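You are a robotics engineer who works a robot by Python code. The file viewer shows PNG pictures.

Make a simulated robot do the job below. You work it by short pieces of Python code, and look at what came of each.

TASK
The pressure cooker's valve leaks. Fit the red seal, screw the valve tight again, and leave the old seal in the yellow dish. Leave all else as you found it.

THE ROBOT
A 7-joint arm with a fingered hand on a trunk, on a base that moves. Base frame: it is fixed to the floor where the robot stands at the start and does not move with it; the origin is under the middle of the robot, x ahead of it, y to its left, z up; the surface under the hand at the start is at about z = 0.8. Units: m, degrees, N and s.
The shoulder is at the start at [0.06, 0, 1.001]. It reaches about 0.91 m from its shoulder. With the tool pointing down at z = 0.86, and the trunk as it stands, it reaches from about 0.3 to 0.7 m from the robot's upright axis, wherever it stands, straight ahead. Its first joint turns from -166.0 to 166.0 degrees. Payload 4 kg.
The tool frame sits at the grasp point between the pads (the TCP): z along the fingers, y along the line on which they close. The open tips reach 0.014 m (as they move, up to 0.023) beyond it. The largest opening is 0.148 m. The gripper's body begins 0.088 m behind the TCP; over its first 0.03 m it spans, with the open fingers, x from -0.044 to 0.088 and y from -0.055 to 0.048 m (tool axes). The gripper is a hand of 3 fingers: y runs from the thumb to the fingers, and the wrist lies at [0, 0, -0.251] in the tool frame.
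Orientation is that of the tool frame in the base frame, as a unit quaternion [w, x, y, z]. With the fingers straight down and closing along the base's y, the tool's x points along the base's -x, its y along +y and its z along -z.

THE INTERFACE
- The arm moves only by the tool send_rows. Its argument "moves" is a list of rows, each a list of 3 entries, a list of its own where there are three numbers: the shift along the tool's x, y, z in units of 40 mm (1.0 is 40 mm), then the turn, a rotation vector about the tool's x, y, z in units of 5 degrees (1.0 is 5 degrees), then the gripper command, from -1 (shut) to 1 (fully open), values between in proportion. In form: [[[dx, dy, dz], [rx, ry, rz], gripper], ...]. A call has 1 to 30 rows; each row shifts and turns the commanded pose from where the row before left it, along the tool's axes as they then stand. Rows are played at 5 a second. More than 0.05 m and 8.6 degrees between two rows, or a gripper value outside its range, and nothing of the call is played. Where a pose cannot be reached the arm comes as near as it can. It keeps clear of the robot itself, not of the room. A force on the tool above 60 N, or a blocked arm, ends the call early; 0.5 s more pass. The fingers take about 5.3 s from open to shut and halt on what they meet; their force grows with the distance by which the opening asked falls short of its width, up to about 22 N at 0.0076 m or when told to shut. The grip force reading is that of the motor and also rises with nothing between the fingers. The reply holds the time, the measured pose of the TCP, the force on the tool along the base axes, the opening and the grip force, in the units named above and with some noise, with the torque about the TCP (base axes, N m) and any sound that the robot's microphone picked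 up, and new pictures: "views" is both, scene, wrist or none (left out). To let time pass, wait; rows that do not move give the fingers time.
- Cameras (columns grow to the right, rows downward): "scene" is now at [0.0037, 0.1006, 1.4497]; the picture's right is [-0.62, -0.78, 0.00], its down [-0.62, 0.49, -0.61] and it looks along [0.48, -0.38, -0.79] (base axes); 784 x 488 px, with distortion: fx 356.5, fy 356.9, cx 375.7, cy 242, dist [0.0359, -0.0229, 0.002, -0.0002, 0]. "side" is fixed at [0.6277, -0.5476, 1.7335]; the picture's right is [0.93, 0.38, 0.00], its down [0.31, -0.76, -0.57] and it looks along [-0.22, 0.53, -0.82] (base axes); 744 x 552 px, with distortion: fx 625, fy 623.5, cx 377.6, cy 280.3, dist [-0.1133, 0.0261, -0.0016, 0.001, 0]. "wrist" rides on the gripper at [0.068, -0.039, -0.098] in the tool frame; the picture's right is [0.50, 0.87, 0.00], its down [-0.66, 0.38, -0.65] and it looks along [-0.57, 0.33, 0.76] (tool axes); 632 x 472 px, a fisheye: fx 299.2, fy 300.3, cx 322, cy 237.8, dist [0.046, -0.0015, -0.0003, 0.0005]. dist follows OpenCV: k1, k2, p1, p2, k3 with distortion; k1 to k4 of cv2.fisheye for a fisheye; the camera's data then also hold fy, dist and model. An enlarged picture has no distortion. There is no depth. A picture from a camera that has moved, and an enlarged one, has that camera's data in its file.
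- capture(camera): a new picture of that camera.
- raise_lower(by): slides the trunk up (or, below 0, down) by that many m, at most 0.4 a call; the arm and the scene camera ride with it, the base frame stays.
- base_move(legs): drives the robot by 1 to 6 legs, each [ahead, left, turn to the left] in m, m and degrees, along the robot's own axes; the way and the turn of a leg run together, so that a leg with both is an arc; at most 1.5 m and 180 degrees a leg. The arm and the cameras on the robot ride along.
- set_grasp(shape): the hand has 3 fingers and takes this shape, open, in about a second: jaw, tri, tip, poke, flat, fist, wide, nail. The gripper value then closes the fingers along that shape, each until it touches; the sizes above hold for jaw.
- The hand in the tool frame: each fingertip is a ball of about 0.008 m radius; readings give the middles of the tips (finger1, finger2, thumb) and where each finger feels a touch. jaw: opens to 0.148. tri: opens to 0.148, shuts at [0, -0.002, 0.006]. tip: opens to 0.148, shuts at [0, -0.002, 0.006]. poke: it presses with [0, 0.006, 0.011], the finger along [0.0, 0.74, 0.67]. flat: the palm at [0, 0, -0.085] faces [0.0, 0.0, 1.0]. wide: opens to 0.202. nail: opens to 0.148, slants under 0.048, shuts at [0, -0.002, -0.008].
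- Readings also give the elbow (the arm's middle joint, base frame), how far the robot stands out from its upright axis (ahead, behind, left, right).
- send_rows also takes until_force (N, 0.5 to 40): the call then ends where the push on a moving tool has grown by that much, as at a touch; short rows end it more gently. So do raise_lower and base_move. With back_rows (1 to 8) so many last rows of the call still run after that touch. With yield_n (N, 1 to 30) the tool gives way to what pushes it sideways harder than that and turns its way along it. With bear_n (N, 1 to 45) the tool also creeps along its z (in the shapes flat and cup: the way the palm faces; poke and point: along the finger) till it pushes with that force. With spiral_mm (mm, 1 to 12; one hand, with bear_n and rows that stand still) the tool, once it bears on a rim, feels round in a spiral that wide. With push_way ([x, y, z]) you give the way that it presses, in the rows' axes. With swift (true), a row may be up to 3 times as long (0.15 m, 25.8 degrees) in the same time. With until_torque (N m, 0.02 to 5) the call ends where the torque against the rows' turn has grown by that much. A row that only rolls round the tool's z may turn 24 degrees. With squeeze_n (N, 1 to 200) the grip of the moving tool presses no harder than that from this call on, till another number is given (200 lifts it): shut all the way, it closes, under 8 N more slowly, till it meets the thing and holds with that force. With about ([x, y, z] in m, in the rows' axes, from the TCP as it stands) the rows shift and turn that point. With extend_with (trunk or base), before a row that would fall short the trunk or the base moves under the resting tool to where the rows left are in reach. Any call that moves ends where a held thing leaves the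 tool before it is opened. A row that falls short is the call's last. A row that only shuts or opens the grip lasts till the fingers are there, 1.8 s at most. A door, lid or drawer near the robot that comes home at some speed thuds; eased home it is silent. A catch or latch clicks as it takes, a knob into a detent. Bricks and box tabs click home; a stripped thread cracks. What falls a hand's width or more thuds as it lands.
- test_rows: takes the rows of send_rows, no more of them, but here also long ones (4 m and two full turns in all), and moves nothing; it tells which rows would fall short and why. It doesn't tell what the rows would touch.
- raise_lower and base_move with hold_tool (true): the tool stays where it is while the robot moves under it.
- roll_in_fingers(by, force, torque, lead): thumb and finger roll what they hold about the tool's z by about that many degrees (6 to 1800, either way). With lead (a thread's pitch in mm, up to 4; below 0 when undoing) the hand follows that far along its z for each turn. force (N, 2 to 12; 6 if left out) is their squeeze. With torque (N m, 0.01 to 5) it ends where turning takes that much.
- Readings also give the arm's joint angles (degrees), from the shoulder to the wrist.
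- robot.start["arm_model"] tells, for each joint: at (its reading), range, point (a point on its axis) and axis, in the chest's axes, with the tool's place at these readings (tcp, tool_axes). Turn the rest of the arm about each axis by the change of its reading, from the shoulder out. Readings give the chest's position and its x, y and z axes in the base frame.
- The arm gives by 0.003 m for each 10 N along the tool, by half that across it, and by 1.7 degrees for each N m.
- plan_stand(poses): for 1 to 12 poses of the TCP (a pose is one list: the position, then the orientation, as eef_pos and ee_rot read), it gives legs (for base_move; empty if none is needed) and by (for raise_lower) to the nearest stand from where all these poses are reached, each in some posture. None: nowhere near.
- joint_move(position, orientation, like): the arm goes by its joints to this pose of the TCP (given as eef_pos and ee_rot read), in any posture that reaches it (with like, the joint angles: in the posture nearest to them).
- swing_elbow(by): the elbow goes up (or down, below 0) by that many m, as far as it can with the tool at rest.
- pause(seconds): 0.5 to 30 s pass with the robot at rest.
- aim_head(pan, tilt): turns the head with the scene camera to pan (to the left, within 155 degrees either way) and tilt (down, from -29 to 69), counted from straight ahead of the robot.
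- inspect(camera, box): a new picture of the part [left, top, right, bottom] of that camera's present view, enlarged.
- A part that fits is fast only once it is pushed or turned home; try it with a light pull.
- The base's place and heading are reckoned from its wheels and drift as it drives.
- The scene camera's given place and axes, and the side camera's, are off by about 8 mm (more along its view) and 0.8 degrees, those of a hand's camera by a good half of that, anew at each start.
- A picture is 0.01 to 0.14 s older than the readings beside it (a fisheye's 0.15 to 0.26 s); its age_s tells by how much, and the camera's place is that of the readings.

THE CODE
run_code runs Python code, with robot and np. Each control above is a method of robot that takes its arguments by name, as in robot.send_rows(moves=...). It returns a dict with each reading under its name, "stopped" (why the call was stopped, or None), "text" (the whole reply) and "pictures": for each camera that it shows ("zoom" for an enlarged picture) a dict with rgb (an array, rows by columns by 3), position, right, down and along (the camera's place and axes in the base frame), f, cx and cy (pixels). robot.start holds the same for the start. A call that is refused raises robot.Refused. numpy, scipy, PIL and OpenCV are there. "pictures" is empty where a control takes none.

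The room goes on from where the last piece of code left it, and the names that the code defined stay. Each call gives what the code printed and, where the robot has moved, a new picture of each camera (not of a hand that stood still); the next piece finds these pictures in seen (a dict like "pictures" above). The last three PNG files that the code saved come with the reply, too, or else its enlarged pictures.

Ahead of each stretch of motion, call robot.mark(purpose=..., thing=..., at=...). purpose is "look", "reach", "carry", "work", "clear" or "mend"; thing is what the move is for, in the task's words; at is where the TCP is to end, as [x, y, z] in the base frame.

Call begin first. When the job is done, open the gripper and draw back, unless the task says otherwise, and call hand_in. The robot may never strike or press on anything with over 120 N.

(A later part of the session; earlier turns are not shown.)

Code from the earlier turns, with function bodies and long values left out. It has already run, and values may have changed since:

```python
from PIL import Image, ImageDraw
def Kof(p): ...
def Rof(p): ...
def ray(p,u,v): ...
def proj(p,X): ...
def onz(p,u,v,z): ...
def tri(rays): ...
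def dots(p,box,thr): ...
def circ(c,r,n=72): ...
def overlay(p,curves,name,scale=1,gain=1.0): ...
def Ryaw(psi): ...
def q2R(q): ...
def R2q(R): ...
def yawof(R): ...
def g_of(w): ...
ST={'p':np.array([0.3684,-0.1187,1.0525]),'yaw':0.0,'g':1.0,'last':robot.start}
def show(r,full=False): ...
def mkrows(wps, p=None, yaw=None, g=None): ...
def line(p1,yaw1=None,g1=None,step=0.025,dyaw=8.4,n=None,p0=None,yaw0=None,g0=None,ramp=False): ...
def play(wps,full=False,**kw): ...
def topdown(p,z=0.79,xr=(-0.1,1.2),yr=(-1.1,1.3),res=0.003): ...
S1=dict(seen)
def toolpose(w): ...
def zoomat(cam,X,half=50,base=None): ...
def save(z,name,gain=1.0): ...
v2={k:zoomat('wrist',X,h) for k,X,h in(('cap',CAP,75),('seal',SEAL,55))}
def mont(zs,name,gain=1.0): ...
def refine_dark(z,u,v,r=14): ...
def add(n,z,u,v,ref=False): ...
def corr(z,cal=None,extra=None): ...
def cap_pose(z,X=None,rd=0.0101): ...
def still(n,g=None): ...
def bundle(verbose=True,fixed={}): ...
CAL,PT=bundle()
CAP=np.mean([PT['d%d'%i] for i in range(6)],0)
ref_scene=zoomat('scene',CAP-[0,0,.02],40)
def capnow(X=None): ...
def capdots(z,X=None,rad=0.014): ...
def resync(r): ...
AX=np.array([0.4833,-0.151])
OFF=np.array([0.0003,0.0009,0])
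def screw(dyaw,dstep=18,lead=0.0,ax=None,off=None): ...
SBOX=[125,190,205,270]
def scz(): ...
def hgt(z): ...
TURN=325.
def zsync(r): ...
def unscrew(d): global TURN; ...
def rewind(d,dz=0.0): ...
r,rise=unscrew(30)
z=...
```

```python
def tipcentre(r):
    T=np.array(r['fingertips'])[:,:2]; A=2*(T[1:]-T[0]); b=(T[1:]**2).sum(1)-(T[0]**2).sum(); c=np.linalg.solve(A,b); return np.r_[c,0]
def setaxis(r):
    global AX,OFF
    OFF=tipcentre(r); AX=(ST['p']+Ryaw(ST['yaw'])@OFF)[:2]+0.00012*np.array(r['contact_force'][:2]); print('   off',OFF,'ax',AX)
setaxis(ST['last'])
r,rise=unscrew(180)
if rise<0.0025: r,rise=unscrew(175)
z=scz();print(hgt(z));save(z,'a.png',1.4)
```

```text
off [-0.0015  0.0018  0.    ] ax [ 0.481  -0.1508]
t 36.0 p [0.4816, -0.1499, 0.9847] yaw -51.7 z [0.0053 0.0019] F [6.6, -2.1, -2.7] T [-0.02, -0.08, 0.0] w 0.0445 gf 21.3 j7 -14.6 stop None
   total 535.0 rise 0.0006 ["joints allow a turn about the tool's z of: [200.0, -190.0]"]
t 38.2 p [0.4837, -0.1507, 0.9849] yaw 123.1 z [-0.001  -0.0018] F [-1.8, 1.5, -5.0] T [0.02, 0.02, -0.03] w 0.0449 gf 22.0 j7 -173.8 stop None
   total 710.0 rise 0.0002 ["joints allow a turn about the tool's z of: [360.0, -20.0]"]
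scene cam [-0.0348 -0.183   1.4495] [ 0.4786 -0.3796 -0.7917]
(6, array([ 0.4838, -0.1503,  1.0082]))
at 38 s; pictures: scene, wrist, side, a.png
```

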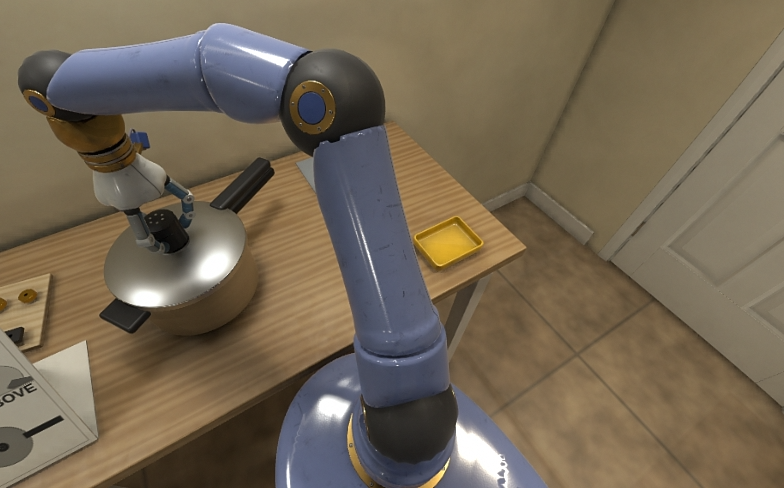

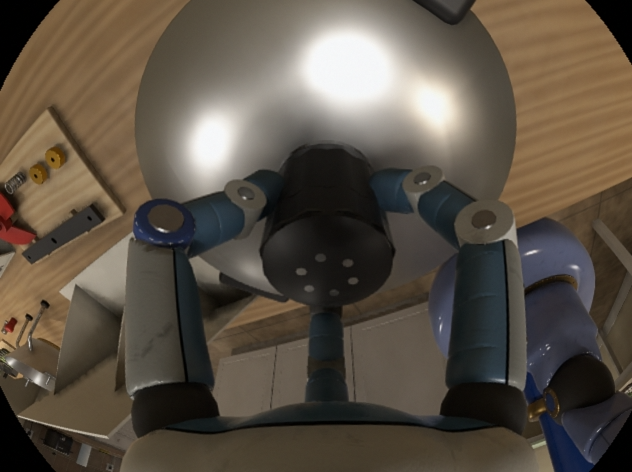

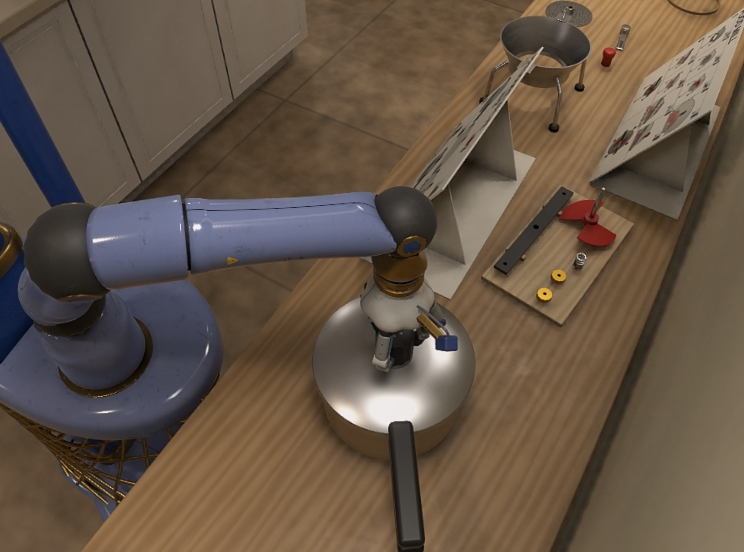

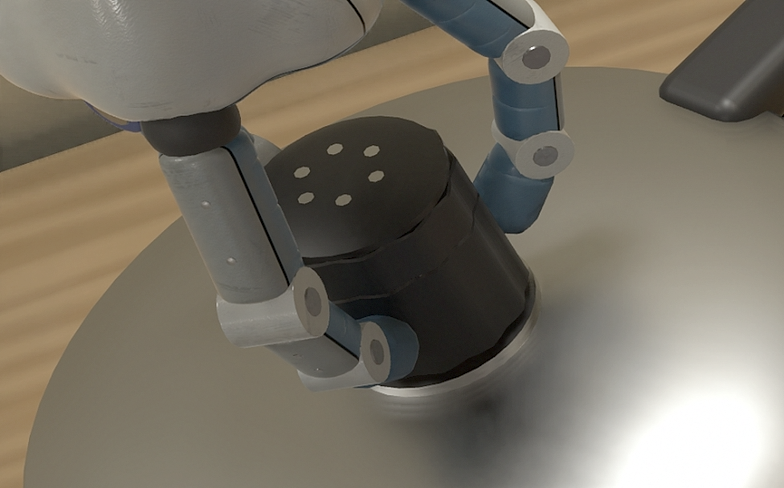

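```python
AX=np.array([0.4818,-0.1509])
r=rewind(-355,-0.0007)
def setaxis(r,k=0.7):
    global AX,OFF
    OFF=tipcentre(r)*k; AX=(ST['p']+Ryaw(ST['yaw'])@OFF)[:2]+0.00012*np.array(r['contact_force'][:2]); print('   off',OFF,'ax',AX)
setaxis(r);z=capnow()
r,rise=unscrew(180)
if rise<0.0025: r,rise=unscrew(175)
z=scz();print(hgt(z));save(z,'a.png',1.4)
```

```text
t 39.8 p [0.4837, -0.1503, 0.9848] yaw 123.0 z [ 0.0008 -0.0027] F [0.2, -0.9, -0.1] T [-0.03, 0.01, -0.01] w 0.0658 gf 0.1 j7 -173.6 stop None
t 43.5 p [0.4818, -0.1511, 0.9872] yaw 127.5 z [-0.0027  0.0036] F [0.2, -0.4, -0.3] T [-0.01, -0.02, -0.03] w 0.0663 gf 0.0 j7 156.5 stop None
t 45.7 p [0.4828, -0.1503, 0.9861] yaw 127.9 z [-0.0009  0.0027] F [-0.8, 0.1, 0.5] T [-0.01, 0.02, 0.06] w 0.0452 gf 21.7 j7 156.2 stop None
   off [-0.0001 -0.0003  0.    ] ax [ 0.4818 -0.1506]
   cap {'n': 6, 'c': array([ 0.484 , -0.1504,  1.0095]), 'ang': np.float64(-11.7), 'tilt': array([-0.2, -0. ]), 'rms': np.float64(0.04), 'intool': array([ 0.0002, -0.0009, -0.0238])}
t 48.0 p [0.4844, -0.1509, 0.9859] yaw -52.0 z [ 0.0009 -0.0027] F [2.8, -3.4, 1.0] T [-0.04, -0.01, -0.04] w 0.0443 gf 22.1 j7 -14.6 stop None
   total 890.0 rise -0.0002 ["joints allow a turn about the tool's z of: [200.0, -190.0]"]
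t 50.3 p [0.482, -0.1502, 0.9879] yaw 123.0 z [ 0.0018 -0.001 ] F [-1.2, -1.3, -2.7] T [0.02, -0.01, -0.02] w 0.044 gf 21.8 j7 -173.7 stop None
   total 1065.0 rise 0.002 ["joints allow a turn about the tool's z of: [360.0, -20.0]"]
scene cam [-0.0351 -0.1824  1.4489] [ 0.4788 -0.3799 -0.7914]
(6, array([ 0.4838, -0.1506,  1.0103]))
at 50 s; pictures: scene, wrist, side, a.png
```

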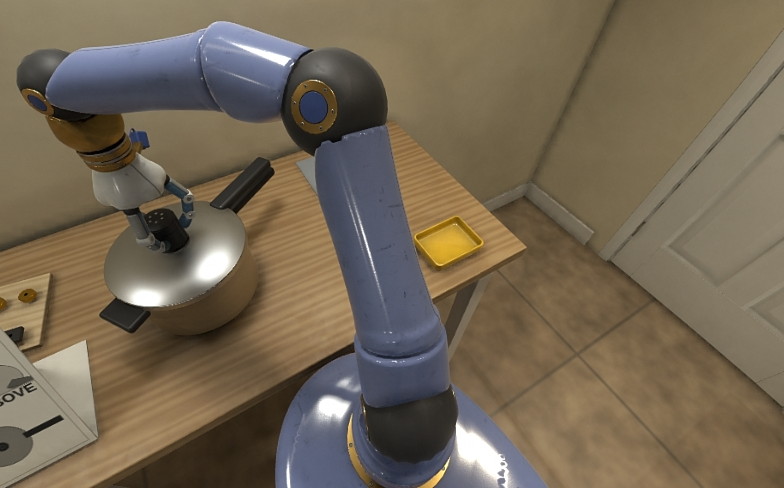

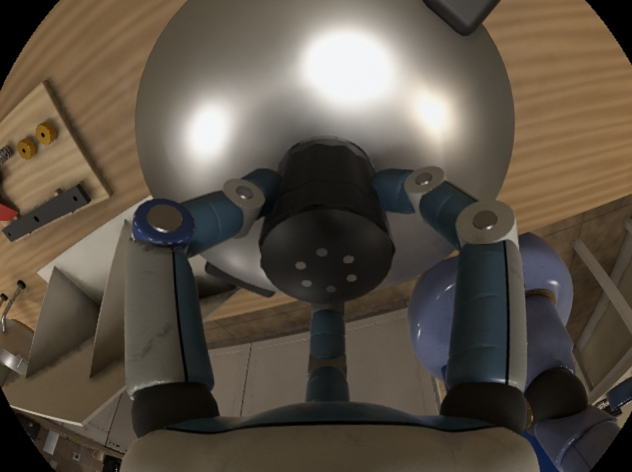

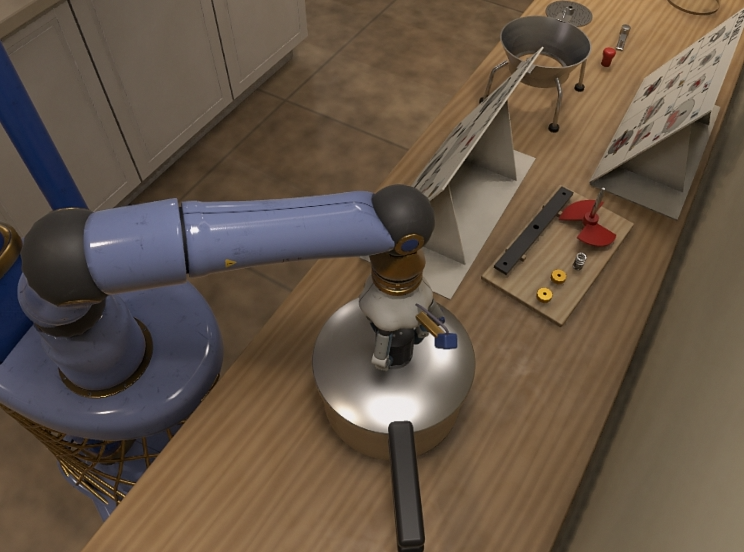

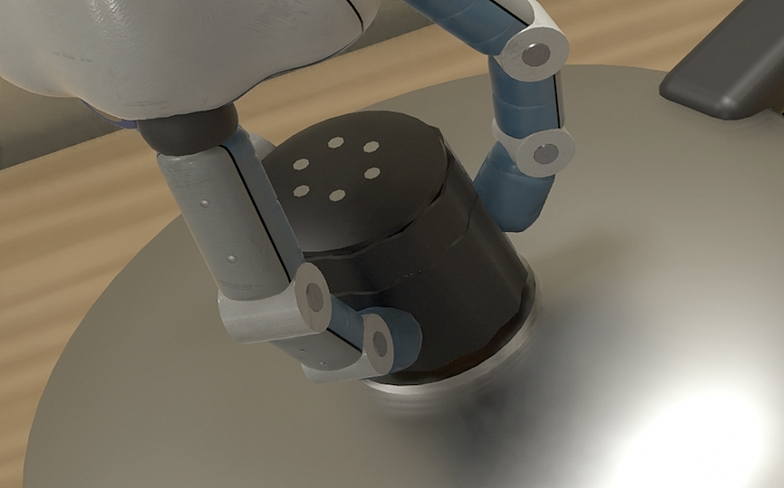

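```python
AX=np.array([0.4822,-0.1511])
r=rewind(-355,-0.0015)
setaxis(r,0.4);z=capnow(CAP+[0,0,.004])
for d in (120,120,115):
    r,rise=unscrew(d)
    if rise>0.0025: break
z=scz();print(hgt(z));save(z,'a.png',1.4)
```

```text
t 52.2 p [0.4821, -0.1501, 0.9883] yaw 122.8 z [0.0027 0.0008] F [0.4, -0.2, 0.8] T [0.0, 0.02, 0.01] w 0.0663 gf 0.0 j7 -172.3 stop None
t 55.9 p [0.4821, -0.1509, 0.9867] yaw 127.5 z [-0.      0.0045] F [0.9, -0.9, -0.3] T [0.0, -0.04, 0.0] w 0.0667 gf 0.1 j7 156.9 stop None
t 58.0 p [0.4824, -0.1508, 0.9859] yaw 127.9 z [-0.0009  0.0027] F [-1.5, -0.8, -0.1] T [0.01, 0.01, 0.02] w 0.0464 gf 21.9 j7 156.6 stop None
   off [ 0.     -0.0004  0.    ] ax [ 0.4823 -0.151 ]
   cap {'n': 6, 'c': array([ 0.4844, -0.1505,  1.0109]), 'ang': np.float64(-16.8), 'tilt': array([-0.2,  0.1]), 'rms': np.float64(0.03), 'intool': array([-0.    , -0.0013, -0.0247])}
t 59.7 p [0.4831, -0.1515, 0.986] yaw -112.2 z [-0.0011  0.0017] F [2.4, -2.3, -0.6] T [-0.03, -0.03, -0.06] w 0.0463 gf 22.1 j7 42.4 stop None
   total 1185.0 rise 0.0001 ["joints allow a turn about the tool's z of: [140.0, -250.0]"]
t 61.4 p [0.4828, -0.1494, 0.9866] yaw 8.0 z [-0.0001  0.002 ] F [0.4, 0.9, 0.0] T [0.01, -0.03, -0.03] w 0.046 gf 22.0 j7 -70.8 stop None
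   total 1305.0 rise 0.0006 ["joints allow a turn about the tool's z of: [260.0, -130.0]"]
t 63.1 p [0.4822, -0.15, 0.9886] yaw 123.2 z [ 0.0045 -0.0001] F [-1.8, -0.7, -3.0] T [0.01, 0.03, -0.02] w 0.0459 gf 21.5 j7 -173.8 stop None
   total 1420.0 rise 0.002 ["joints allow a turn about the tool's z of: [360.0, -20.0]"]
scene cam [-0.0351 -0.1827  1.4495] [ 0.4788 -0.3798 -0.7915]
(6, array([ 0.4838, -0.1503,  1.0109]))
at 63 s; pictures: scene, wrist, side, a.png
```

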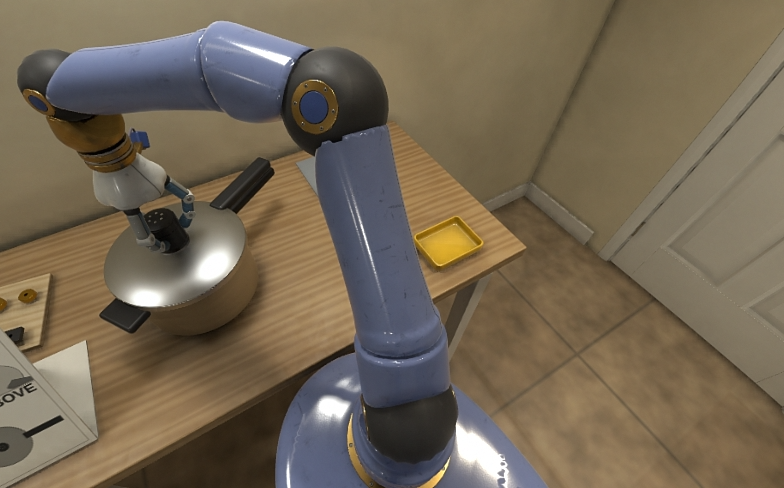

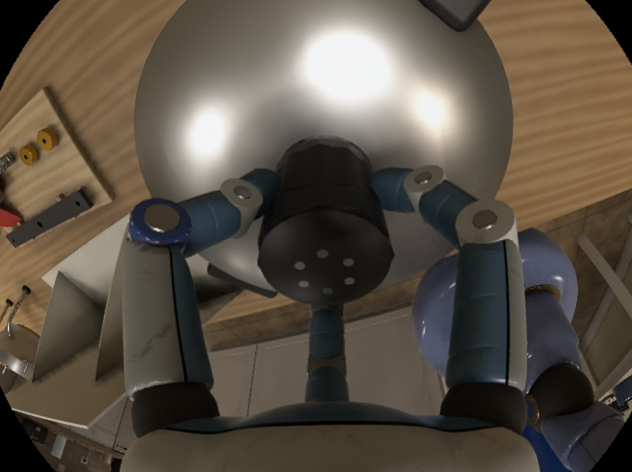

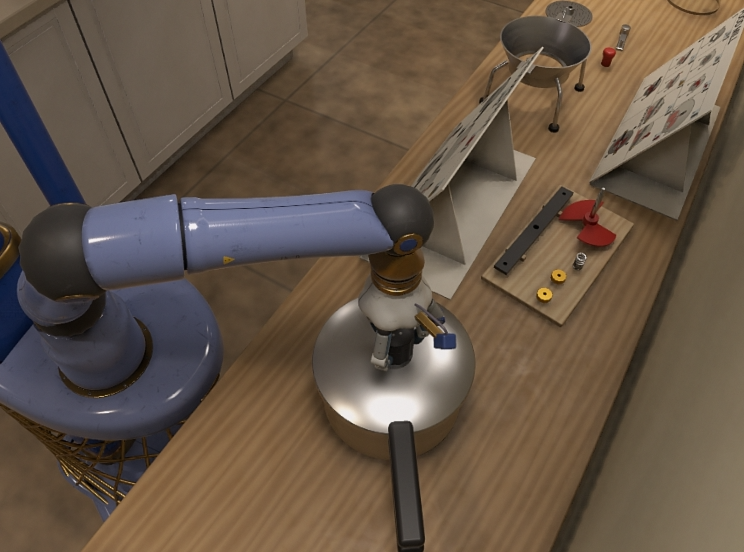

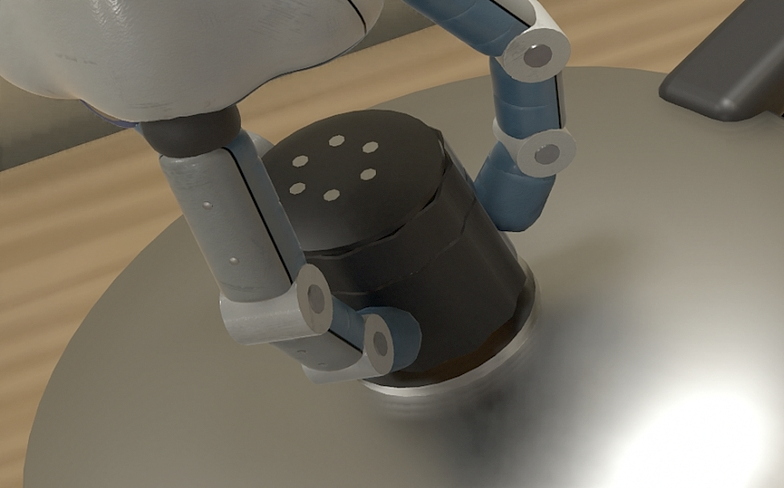

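```python
AX=np.array([0.4827,-0.1513])
r=rewind(-355,-0.0005)
setaxis(r,0.4);z=capnow(CAP+[0,0,.005])
for d in (180,175):
    r,rise=unscrew(d)
    if rise>0.0028: break
z=scz();print(hgt(z));save(z,'a.png',1.4)
```

```text
t 65.0 p [0.4811, -0.1503, 0.9889] yaw 122.8 z [0.0054 0.0016] F [-0.4, -1.0, -0.6] T [0.02, 0.04, 0.01] w 0.0658 gf 0.2 j7 -172.4 stop None
t 68.8 p [0.4805, -0.1506, 0.9906] yaw 127.5 z [-0.0036  0.0018] F [0.3, 0.2, -0.1] T [0.0, -0.01, -0.03] w 0.0659 gf 0.0 j7 157.2 stop None
t 70.8 p [0.4802, -0.1505, 0.9894] yaw 127.6 z [-0.0036  0.0018] F [-1.0, -0.6, -0.2] T [0.01, -0.02, -0.05] w 0.0472 gf 21.9 j7 157.0 stop None
   off [ 0.0006 -0.0006  0.    ] ax [ 0.4834 -0.1515]
   cap {'n': 6, 'c': array([ 0.4845, -0.1504,  1.0125]), 'ang': np.float64(-21.2), 'tilt': array([-0.2, -0.1]), 'rms': np.float64(0.04), 'intool': array([ 0.0007, -0.0023, -0.023 ])}
t 73.1 p [0.4848, -0.151, 0.994] yaw -51.7 z [-0.0009  0.0027] F [5.7, 0.3, -1.0] T [0.0, 0.07, -0.02] w 0.047 gf 22.3 j7 -14.8 stop None
   total 1600.0 rise 0.0046 ["joints allow a turn about the tool's z of: [200.0, -190.0]"]
scene cam [-0.0347 -0.1822  1.449 ] [ 0.4787 -0.38   -0.7915]
(3, array([ 0.4836, -0.1486,  1.0118]))
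at 73 s; pictures: scene, wrist, side, a.png
```

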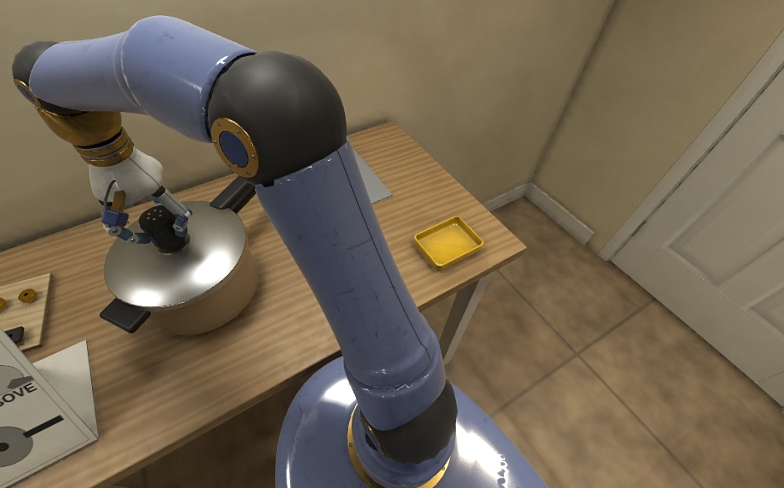

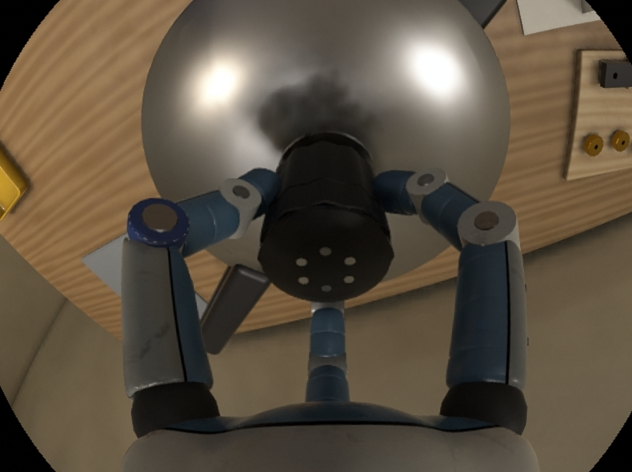

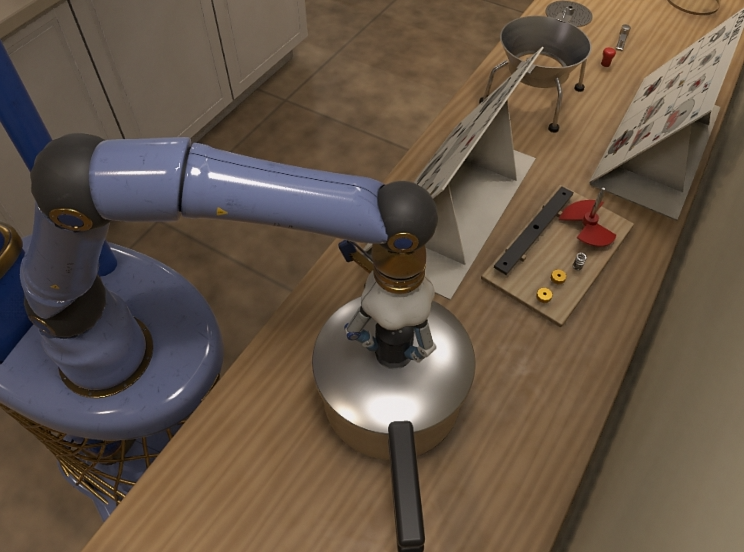

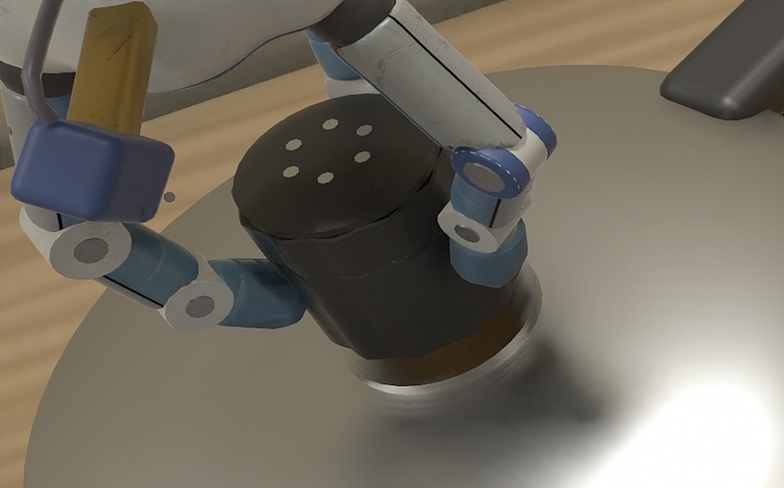

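```python
robot.mark(purpose='carry',thing="the valve's cap, to the table beside the cooker",at=[0.37,-0.37,0.83])
p=ST['p'].copy()
w=line(p+[0.0008,0,0.002],n=1)+line(p+[0.0008,0,0.012],p0=p+[0.0008,0,0.002],n=2)+line(p+[0.0008,0,0.058],p0=p+[0.0008,0,0.012],n=5)
r=play(w,until_force=8,full=True)
zs1=zoomat('side',np.array([0.4838,-0.1506,0.975]),45);zc1=scz();zw1=zoomat('wrist',np.array([0.4838,-0.1506,0.975]),70)
save(zs1,'a.png',1.3);save(zc1,'b.png',1.3);save(zw1,'c.png',1.3)
```

```text
time_s: 76.1
eef_pos: [0.484, -0.1509, 1.0532]
ee_rot: [-0.001, 0.439, 0.898, 0.0]
contact_force: [0.1, 0.2, -0.5]
ft_torque: [0.0, 0.0, 0.0]
gripper_width: 0.047
grip_force: 22.4
shape: jaw
fingertips: [[0.0244, 0.0156, 0.0055], [-0.0228, 0.0145, 0.0046], [-0.0007, -0.0304, 0.0053]]
touch: [[0.022, 0.0123, 0.0049], [-0.0185, 0.0111, 0.0051], [-0.0002, -0.0257, 0.0051]]
joint angles: [1.0, 22.6, 24.4, 74.8, -9.2, 84.5, -15.2]
elbow: [0.179, -0.2718, 1.2994]
joints allow a turn about the tool's z of: [200.0, -190.0]
trunk travel left (down, up): [-0.435, 0.155]
robot x, y, heading: [-0.0441, -0.282, -0.1]
stands out: [0.589, 0.332, 0.326, 0.322]
chest position: [-0.0385, -0.2833, 1.0006]
chest axes: [[1.0, -0.0005, -0.0002], [0.0005, 1.0, -0.0001], [0.0002, 0.0001, 1.0]]
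head pan, tilt: [-38.4, 52.3]
scene cam [-0.0354 -0.1824  1.449 ] [ 0.479  -0.38   -0.7913]
at 76 s; pictures: scene, wrist, side, a.png, b.png, c.png
```

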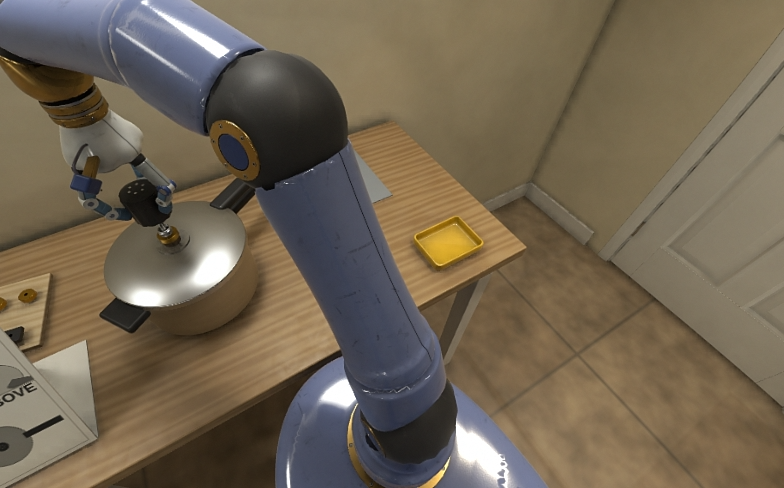

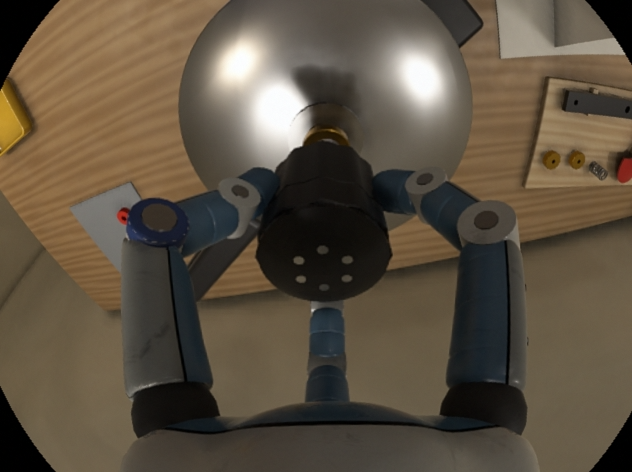

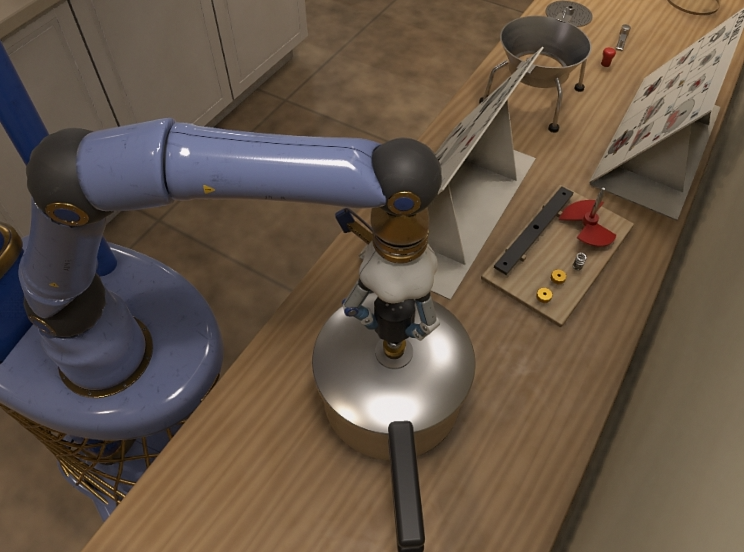

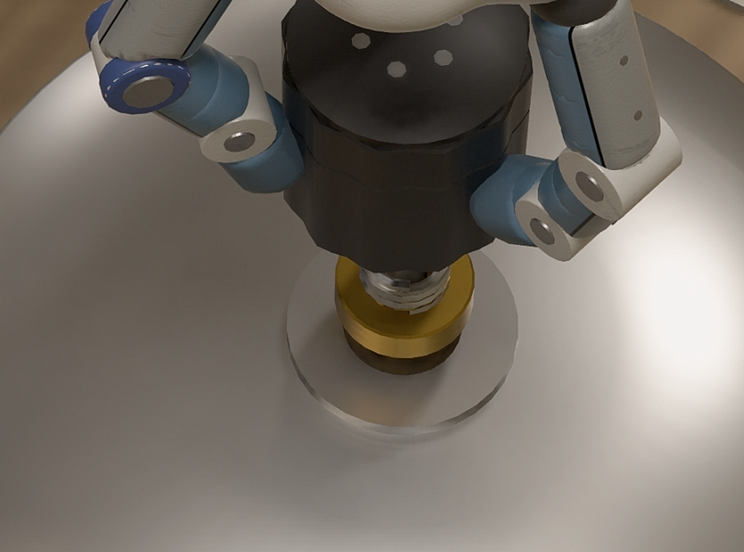

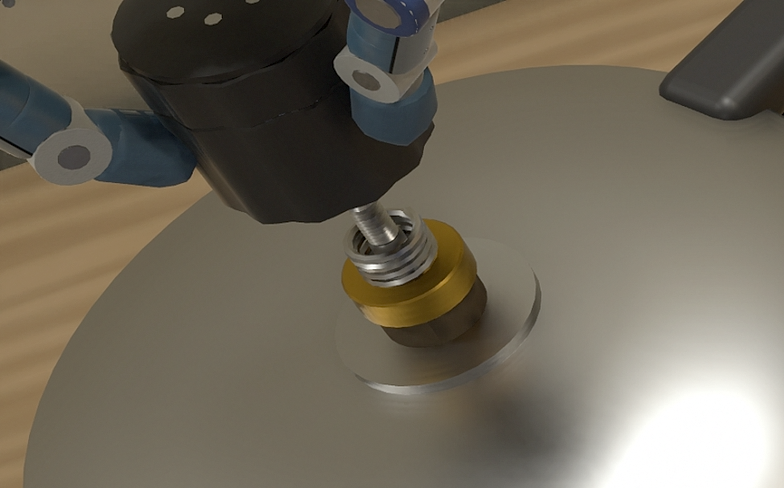

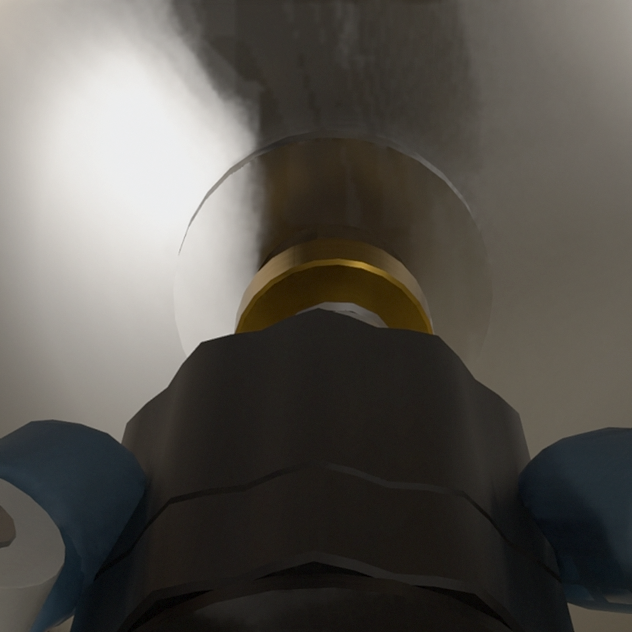

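```python
from scipy.special import comb
def path(ctrl,yaw1=None,g1=None,vmax=0.04,n=None,g_from=0.0,g_to=1.0,dyaw=20):
    P=np.array([ST['p']]+[np.array(c,float) for c in ctrl]);k=len(P)-1;t=np.linspace(0,1,400)[:,None]
    B=sum(comb(k,i)*t**i*(1-t)**(k-i)*P[i] for i in range(k+1)); s=np.r_[0,np.cumsum(np.linalg.norm(np.diff(B,axis=0),axis=1))]
    y0=ST['yaw'];yaw1=y0 if yaw1 is None else yaw1;g0=ST['g'];g1=g0 if g1 is None else g1
    if n is None: n=int(max(3,np.ceil(s[-1]/vmax)+2,np.ceil(abs(yaw1-y0)/dyaw)+2))
    v=np.ones(n)
    if n>=4: v[0]=v[-1]=.3;v[1]=v[-2]=.7
    else: v[0]=v[-1]=.5
    f=np.cumsum(v)/v.sum()
    return [(np.array([np.interp(a*s[-1],s,B[:,j]) for j in range(3)]),y0+(yaw1-y0)*a,g0+(g1-g0)*np.clip((a-g_from)/(g_to-g_from),0,1)) for a in f]
def possync(r): ST['p']=np.array(r['eef_pos'],float)
def check(w):
    print(robot.test_rows(moves=mkrows(w)[0])['text'].split('\n')[0])
    print('n',len(w),[(round(float(np.hypot(*(q[0][:2]-CAP[:2]))),3),round(float(q[0][2]),3)) for q in w])
z=capnow(np.array([0.484,-0.151,1.076]))
print(ST['p']);possync(ST['last'])
CAPSPOT=np.array([0.325,-0.345])
w=path([[*CAPSPOT,1.07],[*CAPSPOT,1.04],[*CAPSPOT,0.842]])
check(w)
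r=play(w)
r=play(line([*CAPSPOT,0.816],step=0.002),until_force=3,full=True)
```

```text
cap {'n': 6, 'c': array([ 0.4822, -0.1521,  1.0745]), 'ang': np.float64(-20.5), 'tilt': array([0.4, 0.1]), 'rms': np.float64(0.04), 'intool': array([ 0.0008, -0.0025, -0.0232])}
[ 0.485  -0.1517  1.0523]
every row is in reach
n 13 [(0.011, 1.054), (0.038, 1.055), (0.076, 1.057), (0.114, 1.057), (0.152, 1.054), (0.189, 1.046), (0.222, 1.026), (0.24, 0.993), (0.248, 0.956), (0.25, 0.918), (0.251, 0.88), (0.251, 0.853), (0.251, 0.842)]
t 79.2 p [0.3229, -0.3443, 0.8426] yaw -52.1 z [-0.0018  0.0009] F [-0.5, -1.3, -0.6] T [0.01, 0.03, 0.02] w 0.047 gf 22.4 j7 -46.8 stop None
time_s: 81.5
eef_pos: [0.3257, -0.3442, 0.8279]
ee_rot: [-0.001, 0.439, 0.898, -0.001]
contact_force: [0.4, 0.0, 0.7]
ft_torque: [-0.05, 0.02, 0.01]
gripper_width: 0.0466
grip_force: 22.0
shape: jaw
fingertips: [[0.0244, 0.0156, 0.0055], [-0.0233, 0.0131, 0.0049], [-0.0007, -0.0304, 0.0053]]
touch: [[0.0217, 0.0112, 0.0047], [-0.0194, 0.01, 0.0048], [0.0007, -0.0264, 0.0051]]
joint angles: [20.6, 10.6, 9.7, 135.2, -3.3, 34.5, -46.1]
elbow: [0.1144, -0.3115, 1.327]
joints allow a turn about the tool's z of: [230.0, -190.0]
trunk travel left (down, up): [-0.435, 0.155]
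robot x, y, heading: [-0.0441, -0.282, -0.1]
stands out: [0.429, 0.333, 0.326, 0.322]
chest position: [-0.04, -0.2836, 1.0009]
chest axes: [[1.0, -0.0006, 0.0], [0.0006, 1.0, -0.0001], [0.0, 0.0001, 1.0]]
head pan, tilt: [-38.4, 52.3]
stopped in row 9: the force on the tool changed by as much as was asked; the commanded pose now lies on the row's line, as far along as the tool got
at 81 s; pictures: scene, wrist, side, 161_zoom.png
```

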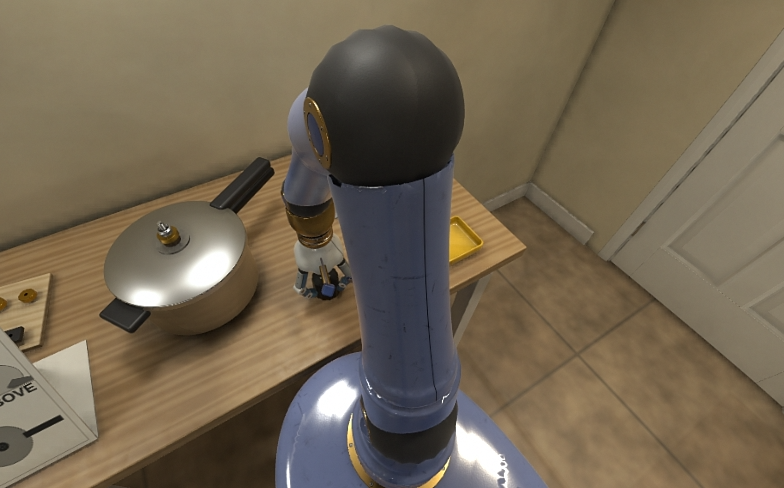

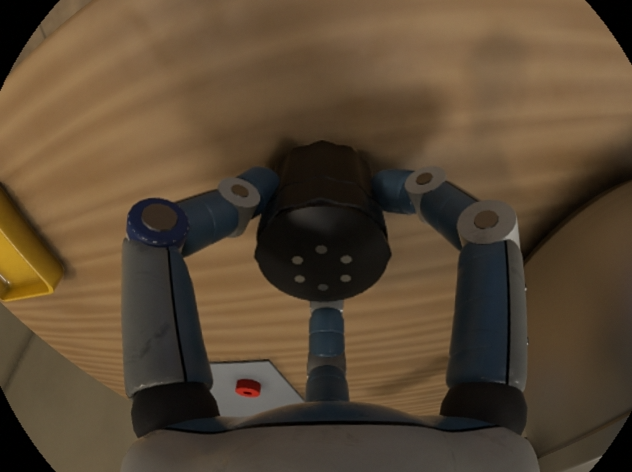

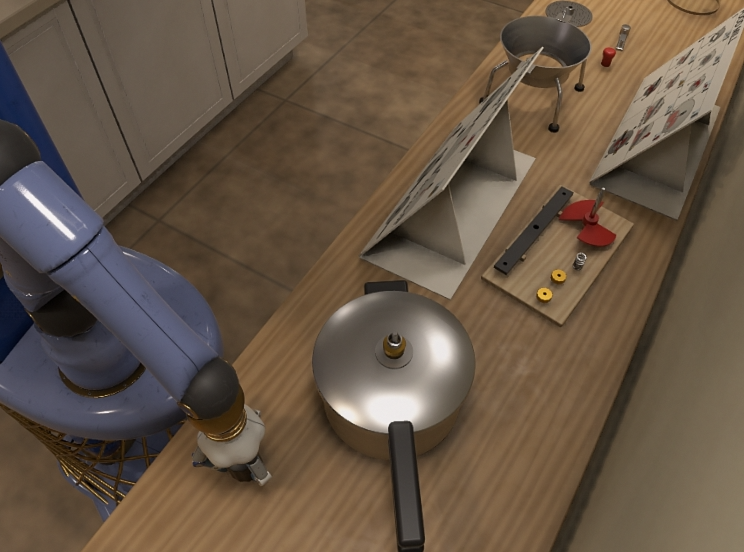

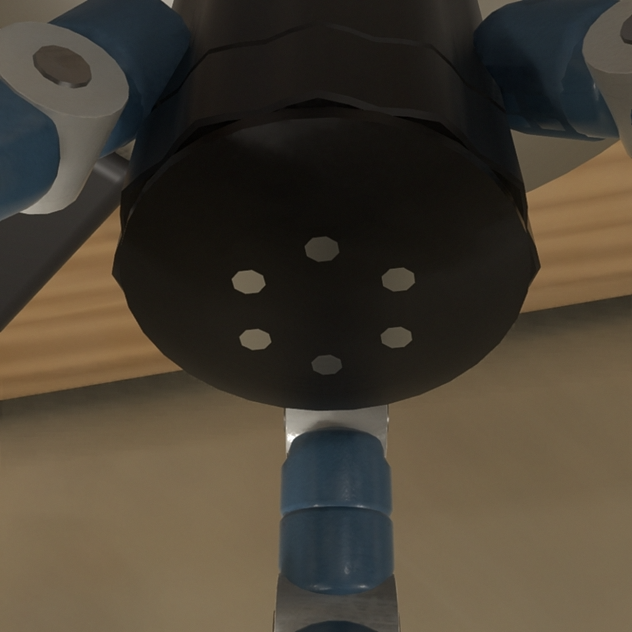

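```python
ST['yaw']=-52.0
robot.mark(purpose='clear',thing="the valve's cap",at=[0.325,-0.345,0.89])
r=play(still(1,g_of(0.070)))
z=zoomat('wrist',np.r_[CAPSPOT,0.851],95); c=cap_pose(z,np.r_[CAPSPOT-[0.002,0],0.851],rd=0.01);print(c); CAPT=c['c']
VAX=np.array([0.4838,-0.1506])
zs1=zoomat('side',np.r_[VAX,0.972],30);zc1=zoomat('scene',np.r_[VAX,0.972],26)
def stack(ax=VAX): return [circ([*ax,0.9475],0.028),circ([*ax,0.9475],0.014),circ([*ax,0.9615],0.0165),circ([*ax,0.9715],0.0165),circ([*ax,0.984],0.010),circ([*ax,1.0],0.004,24)]
overlay(corr(zs1),stack(),'a.png',gain=1.4);overlay(corr(zc1),stack(),'b.png',gain=1.4)
zsl=zoomat('wrist',PT['seal'],40);overlay(corr(zsl),[circ(PT['seal'],0.014),circ(PT['seal'],0.005,24),circ(PT['seal']-[0,0,0.013],0.014)],'c.png')
```

```text
t 82.8 p [0.3258, -0.3441, 0.8276] yaw -52.1 z [-0.0018  0.0009] F [0.0, -0.6, 0.0] T [-0.03, 0.01, -0.03] w 0.0706 gf 0.1 j7 -46.3 stop None
{'n': 6, 'c': array([ 0.3229, -0.346 ,  0.85  ]), 'ang': np.float64(-20.5), 'tilt': array([0.2, 0.1]), 'rms': np.float64(0.04), 'intool': array([ 0.001 , -0.0028, -0.0235])}
at 83 s; pictures: scene, wrist, side, a.png, b.png, c.png
```

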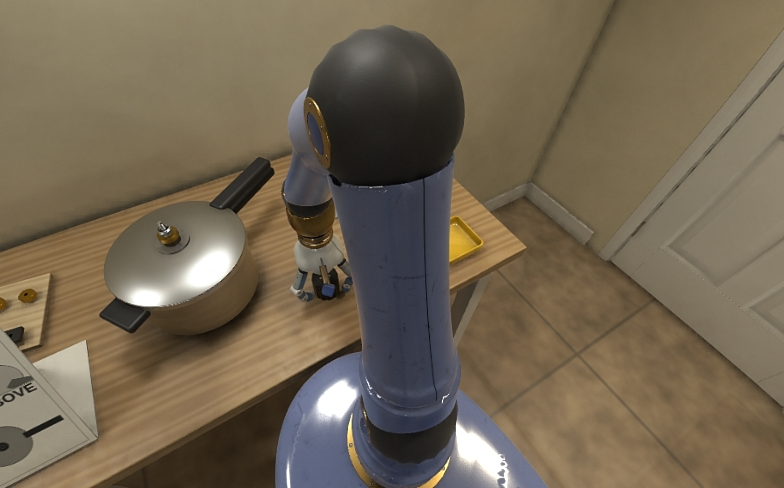

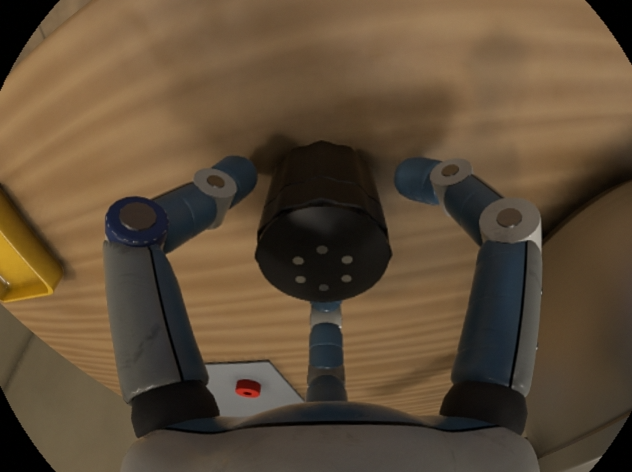

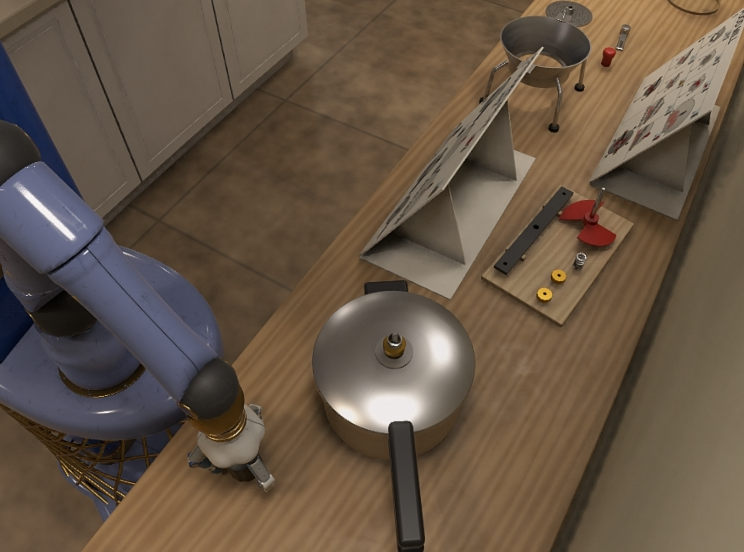

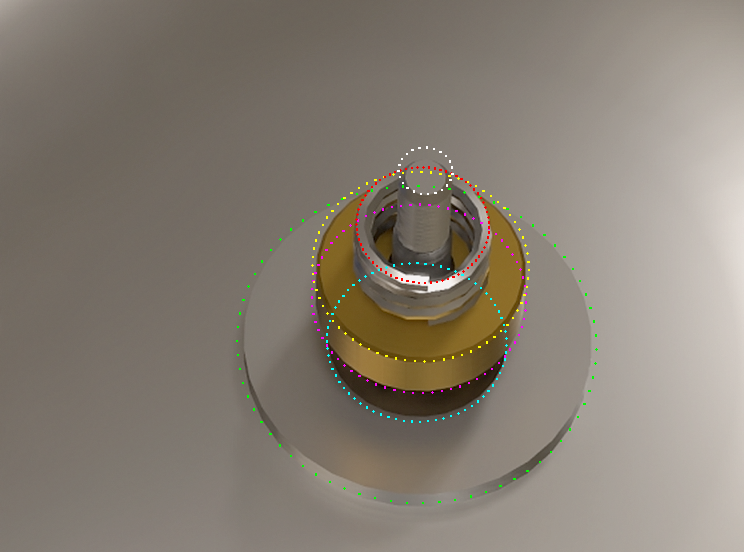

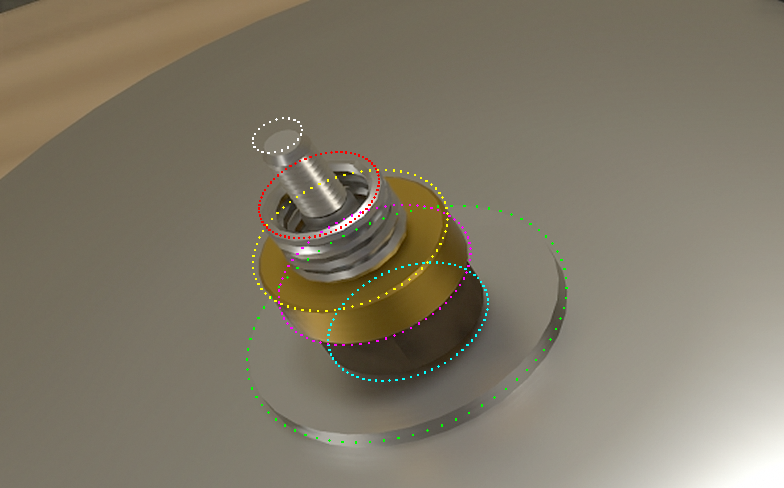

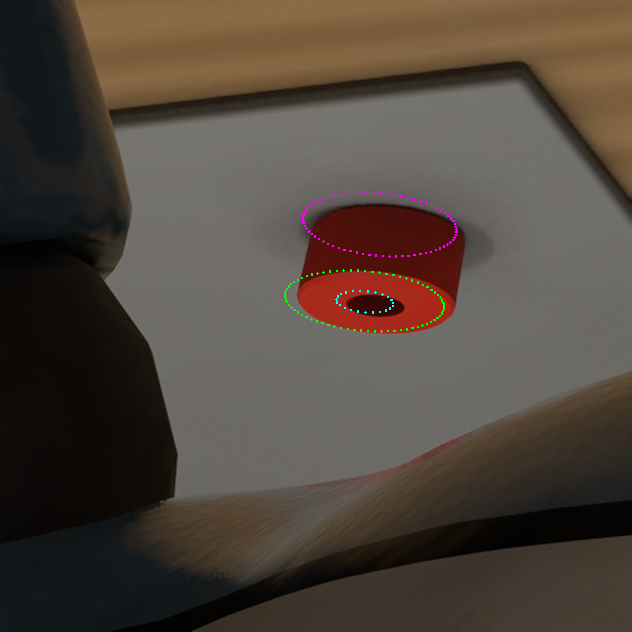

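```python
def ballout(z,c,r=0.008):
    d=c-z['position'];d/=np.linalg.norm(d);a=np.cross(d,[0.3,0.2,1]);a/=np.linalg.norm(a);b=np.cross(d,a);t=np.linspace(0,2*np.pi,60)[:,None]
    return np.vstack([c+r*(np.cos(t)*a+np.sin(t)*b),c])
def tipsw(r,z=None):
    if z is not None and 'tR' in z: return [z['tp']+z['tR']@np.array(t) for t in r['fingertips']]
    return [np.array(r['eef_pos'])+q2R(r['ee_rot'])@np.array(t) for t in r['fingertips']]
T=tipsw(r,zsl);ims=[]
for i in (0,1):
    z=zoomat('wrist',T[i],55);overlay(corr(z),[ballout(corr(z),t) for t in T],'t.png',gain=1.8);ims.append(np.array(Image.open('t.png')))
Image.fromarray(np.hstack(ims)).save('a.png')
for cam,n in(('side','b.png'),('scene','c.png')):
    z=corr(zoomat(cam,np.r_[CAPSPOT,0.825],48 if cam=='side' else 35));overlay(z,[ballout(z,t) for t in tipsw(r)]+[circ([*CAPT[:2],0.793],0.027)],n,gain=1.8)
import os;os.remove('t.png')
```

```text
at 83 s; pictures: a.png, b.png, c.png
```

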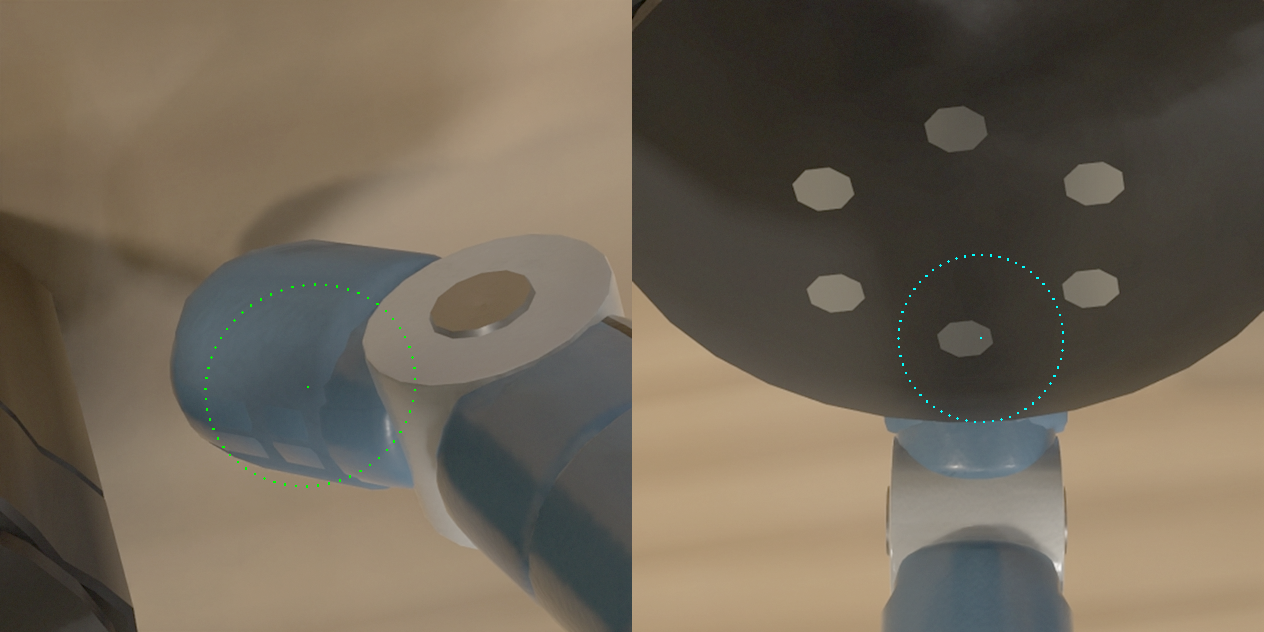

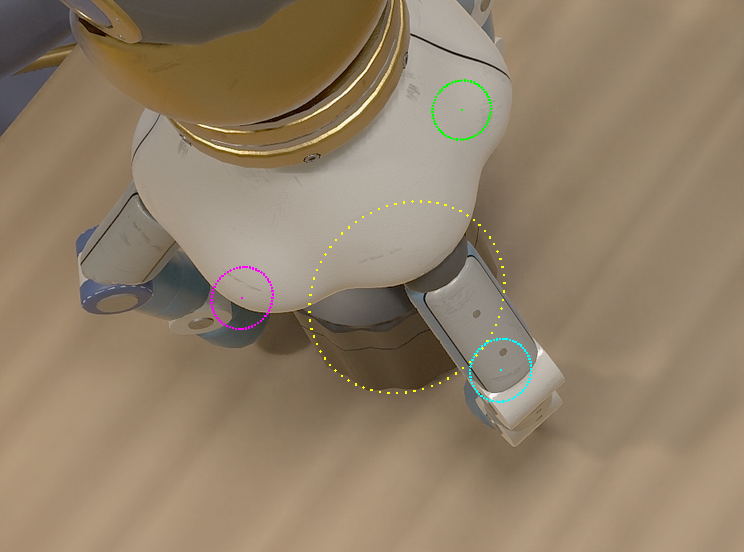

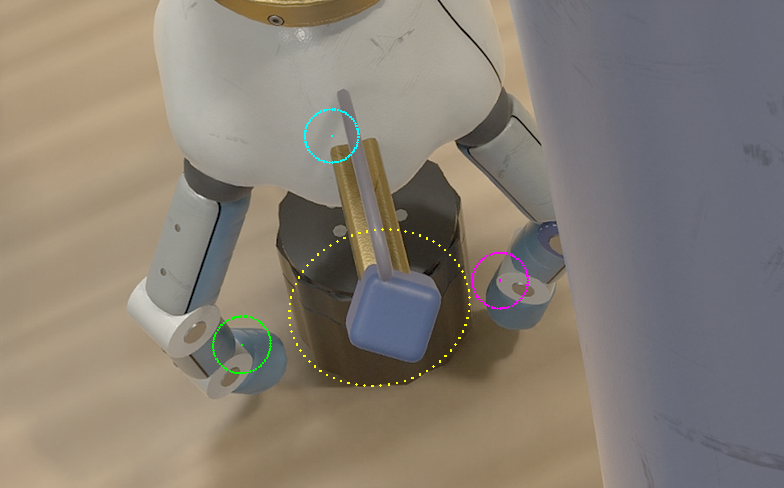

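```python
W=np.array(r['eef_pos'])+q2R(r['ee_rot'])@np.array([0,0,-0.251])
zW=zoomat('side',W,50);z=corr(zW);overlay(z,[ballout(z,W,0.036),ballout(z,W,0.040)],'a.png',gain=1.8)
zW2=zoomat('scene',W,60);z=corr(zW2);overlay(z,[ballout(z,W,0.036),ballout(z,W,0.040)],'b.png',gain=1.8)
s=dict(S1['side']);s['cam']='side';s=corr(s);W1=np.array([0.3692,-0.1228,1.0515+0.251])
u,v=proj(s,W1)[0];s2=dict(s);s2['rgb']=s['rgb'][int(v)-60:int(v)+60,int(u)-70:int(u)+70];s2['cx']-=int(u)-70;s2['cy']-=int(v)-60
overlay(s2,[ballout(s2,W1,0.036),ballout(s2,W1,0.040)],'c.png',scale=5,gain=1.8)
print(sorted(os.listdir('.'))[:30])
```

```text
['.link', '.mark', '.new', '.shown', 'a.png', 'b.png', 'c.png', 'now.json', 'pics', 'printed.txt']
at 83 s; pictures: a.png, b.png, c.png
```

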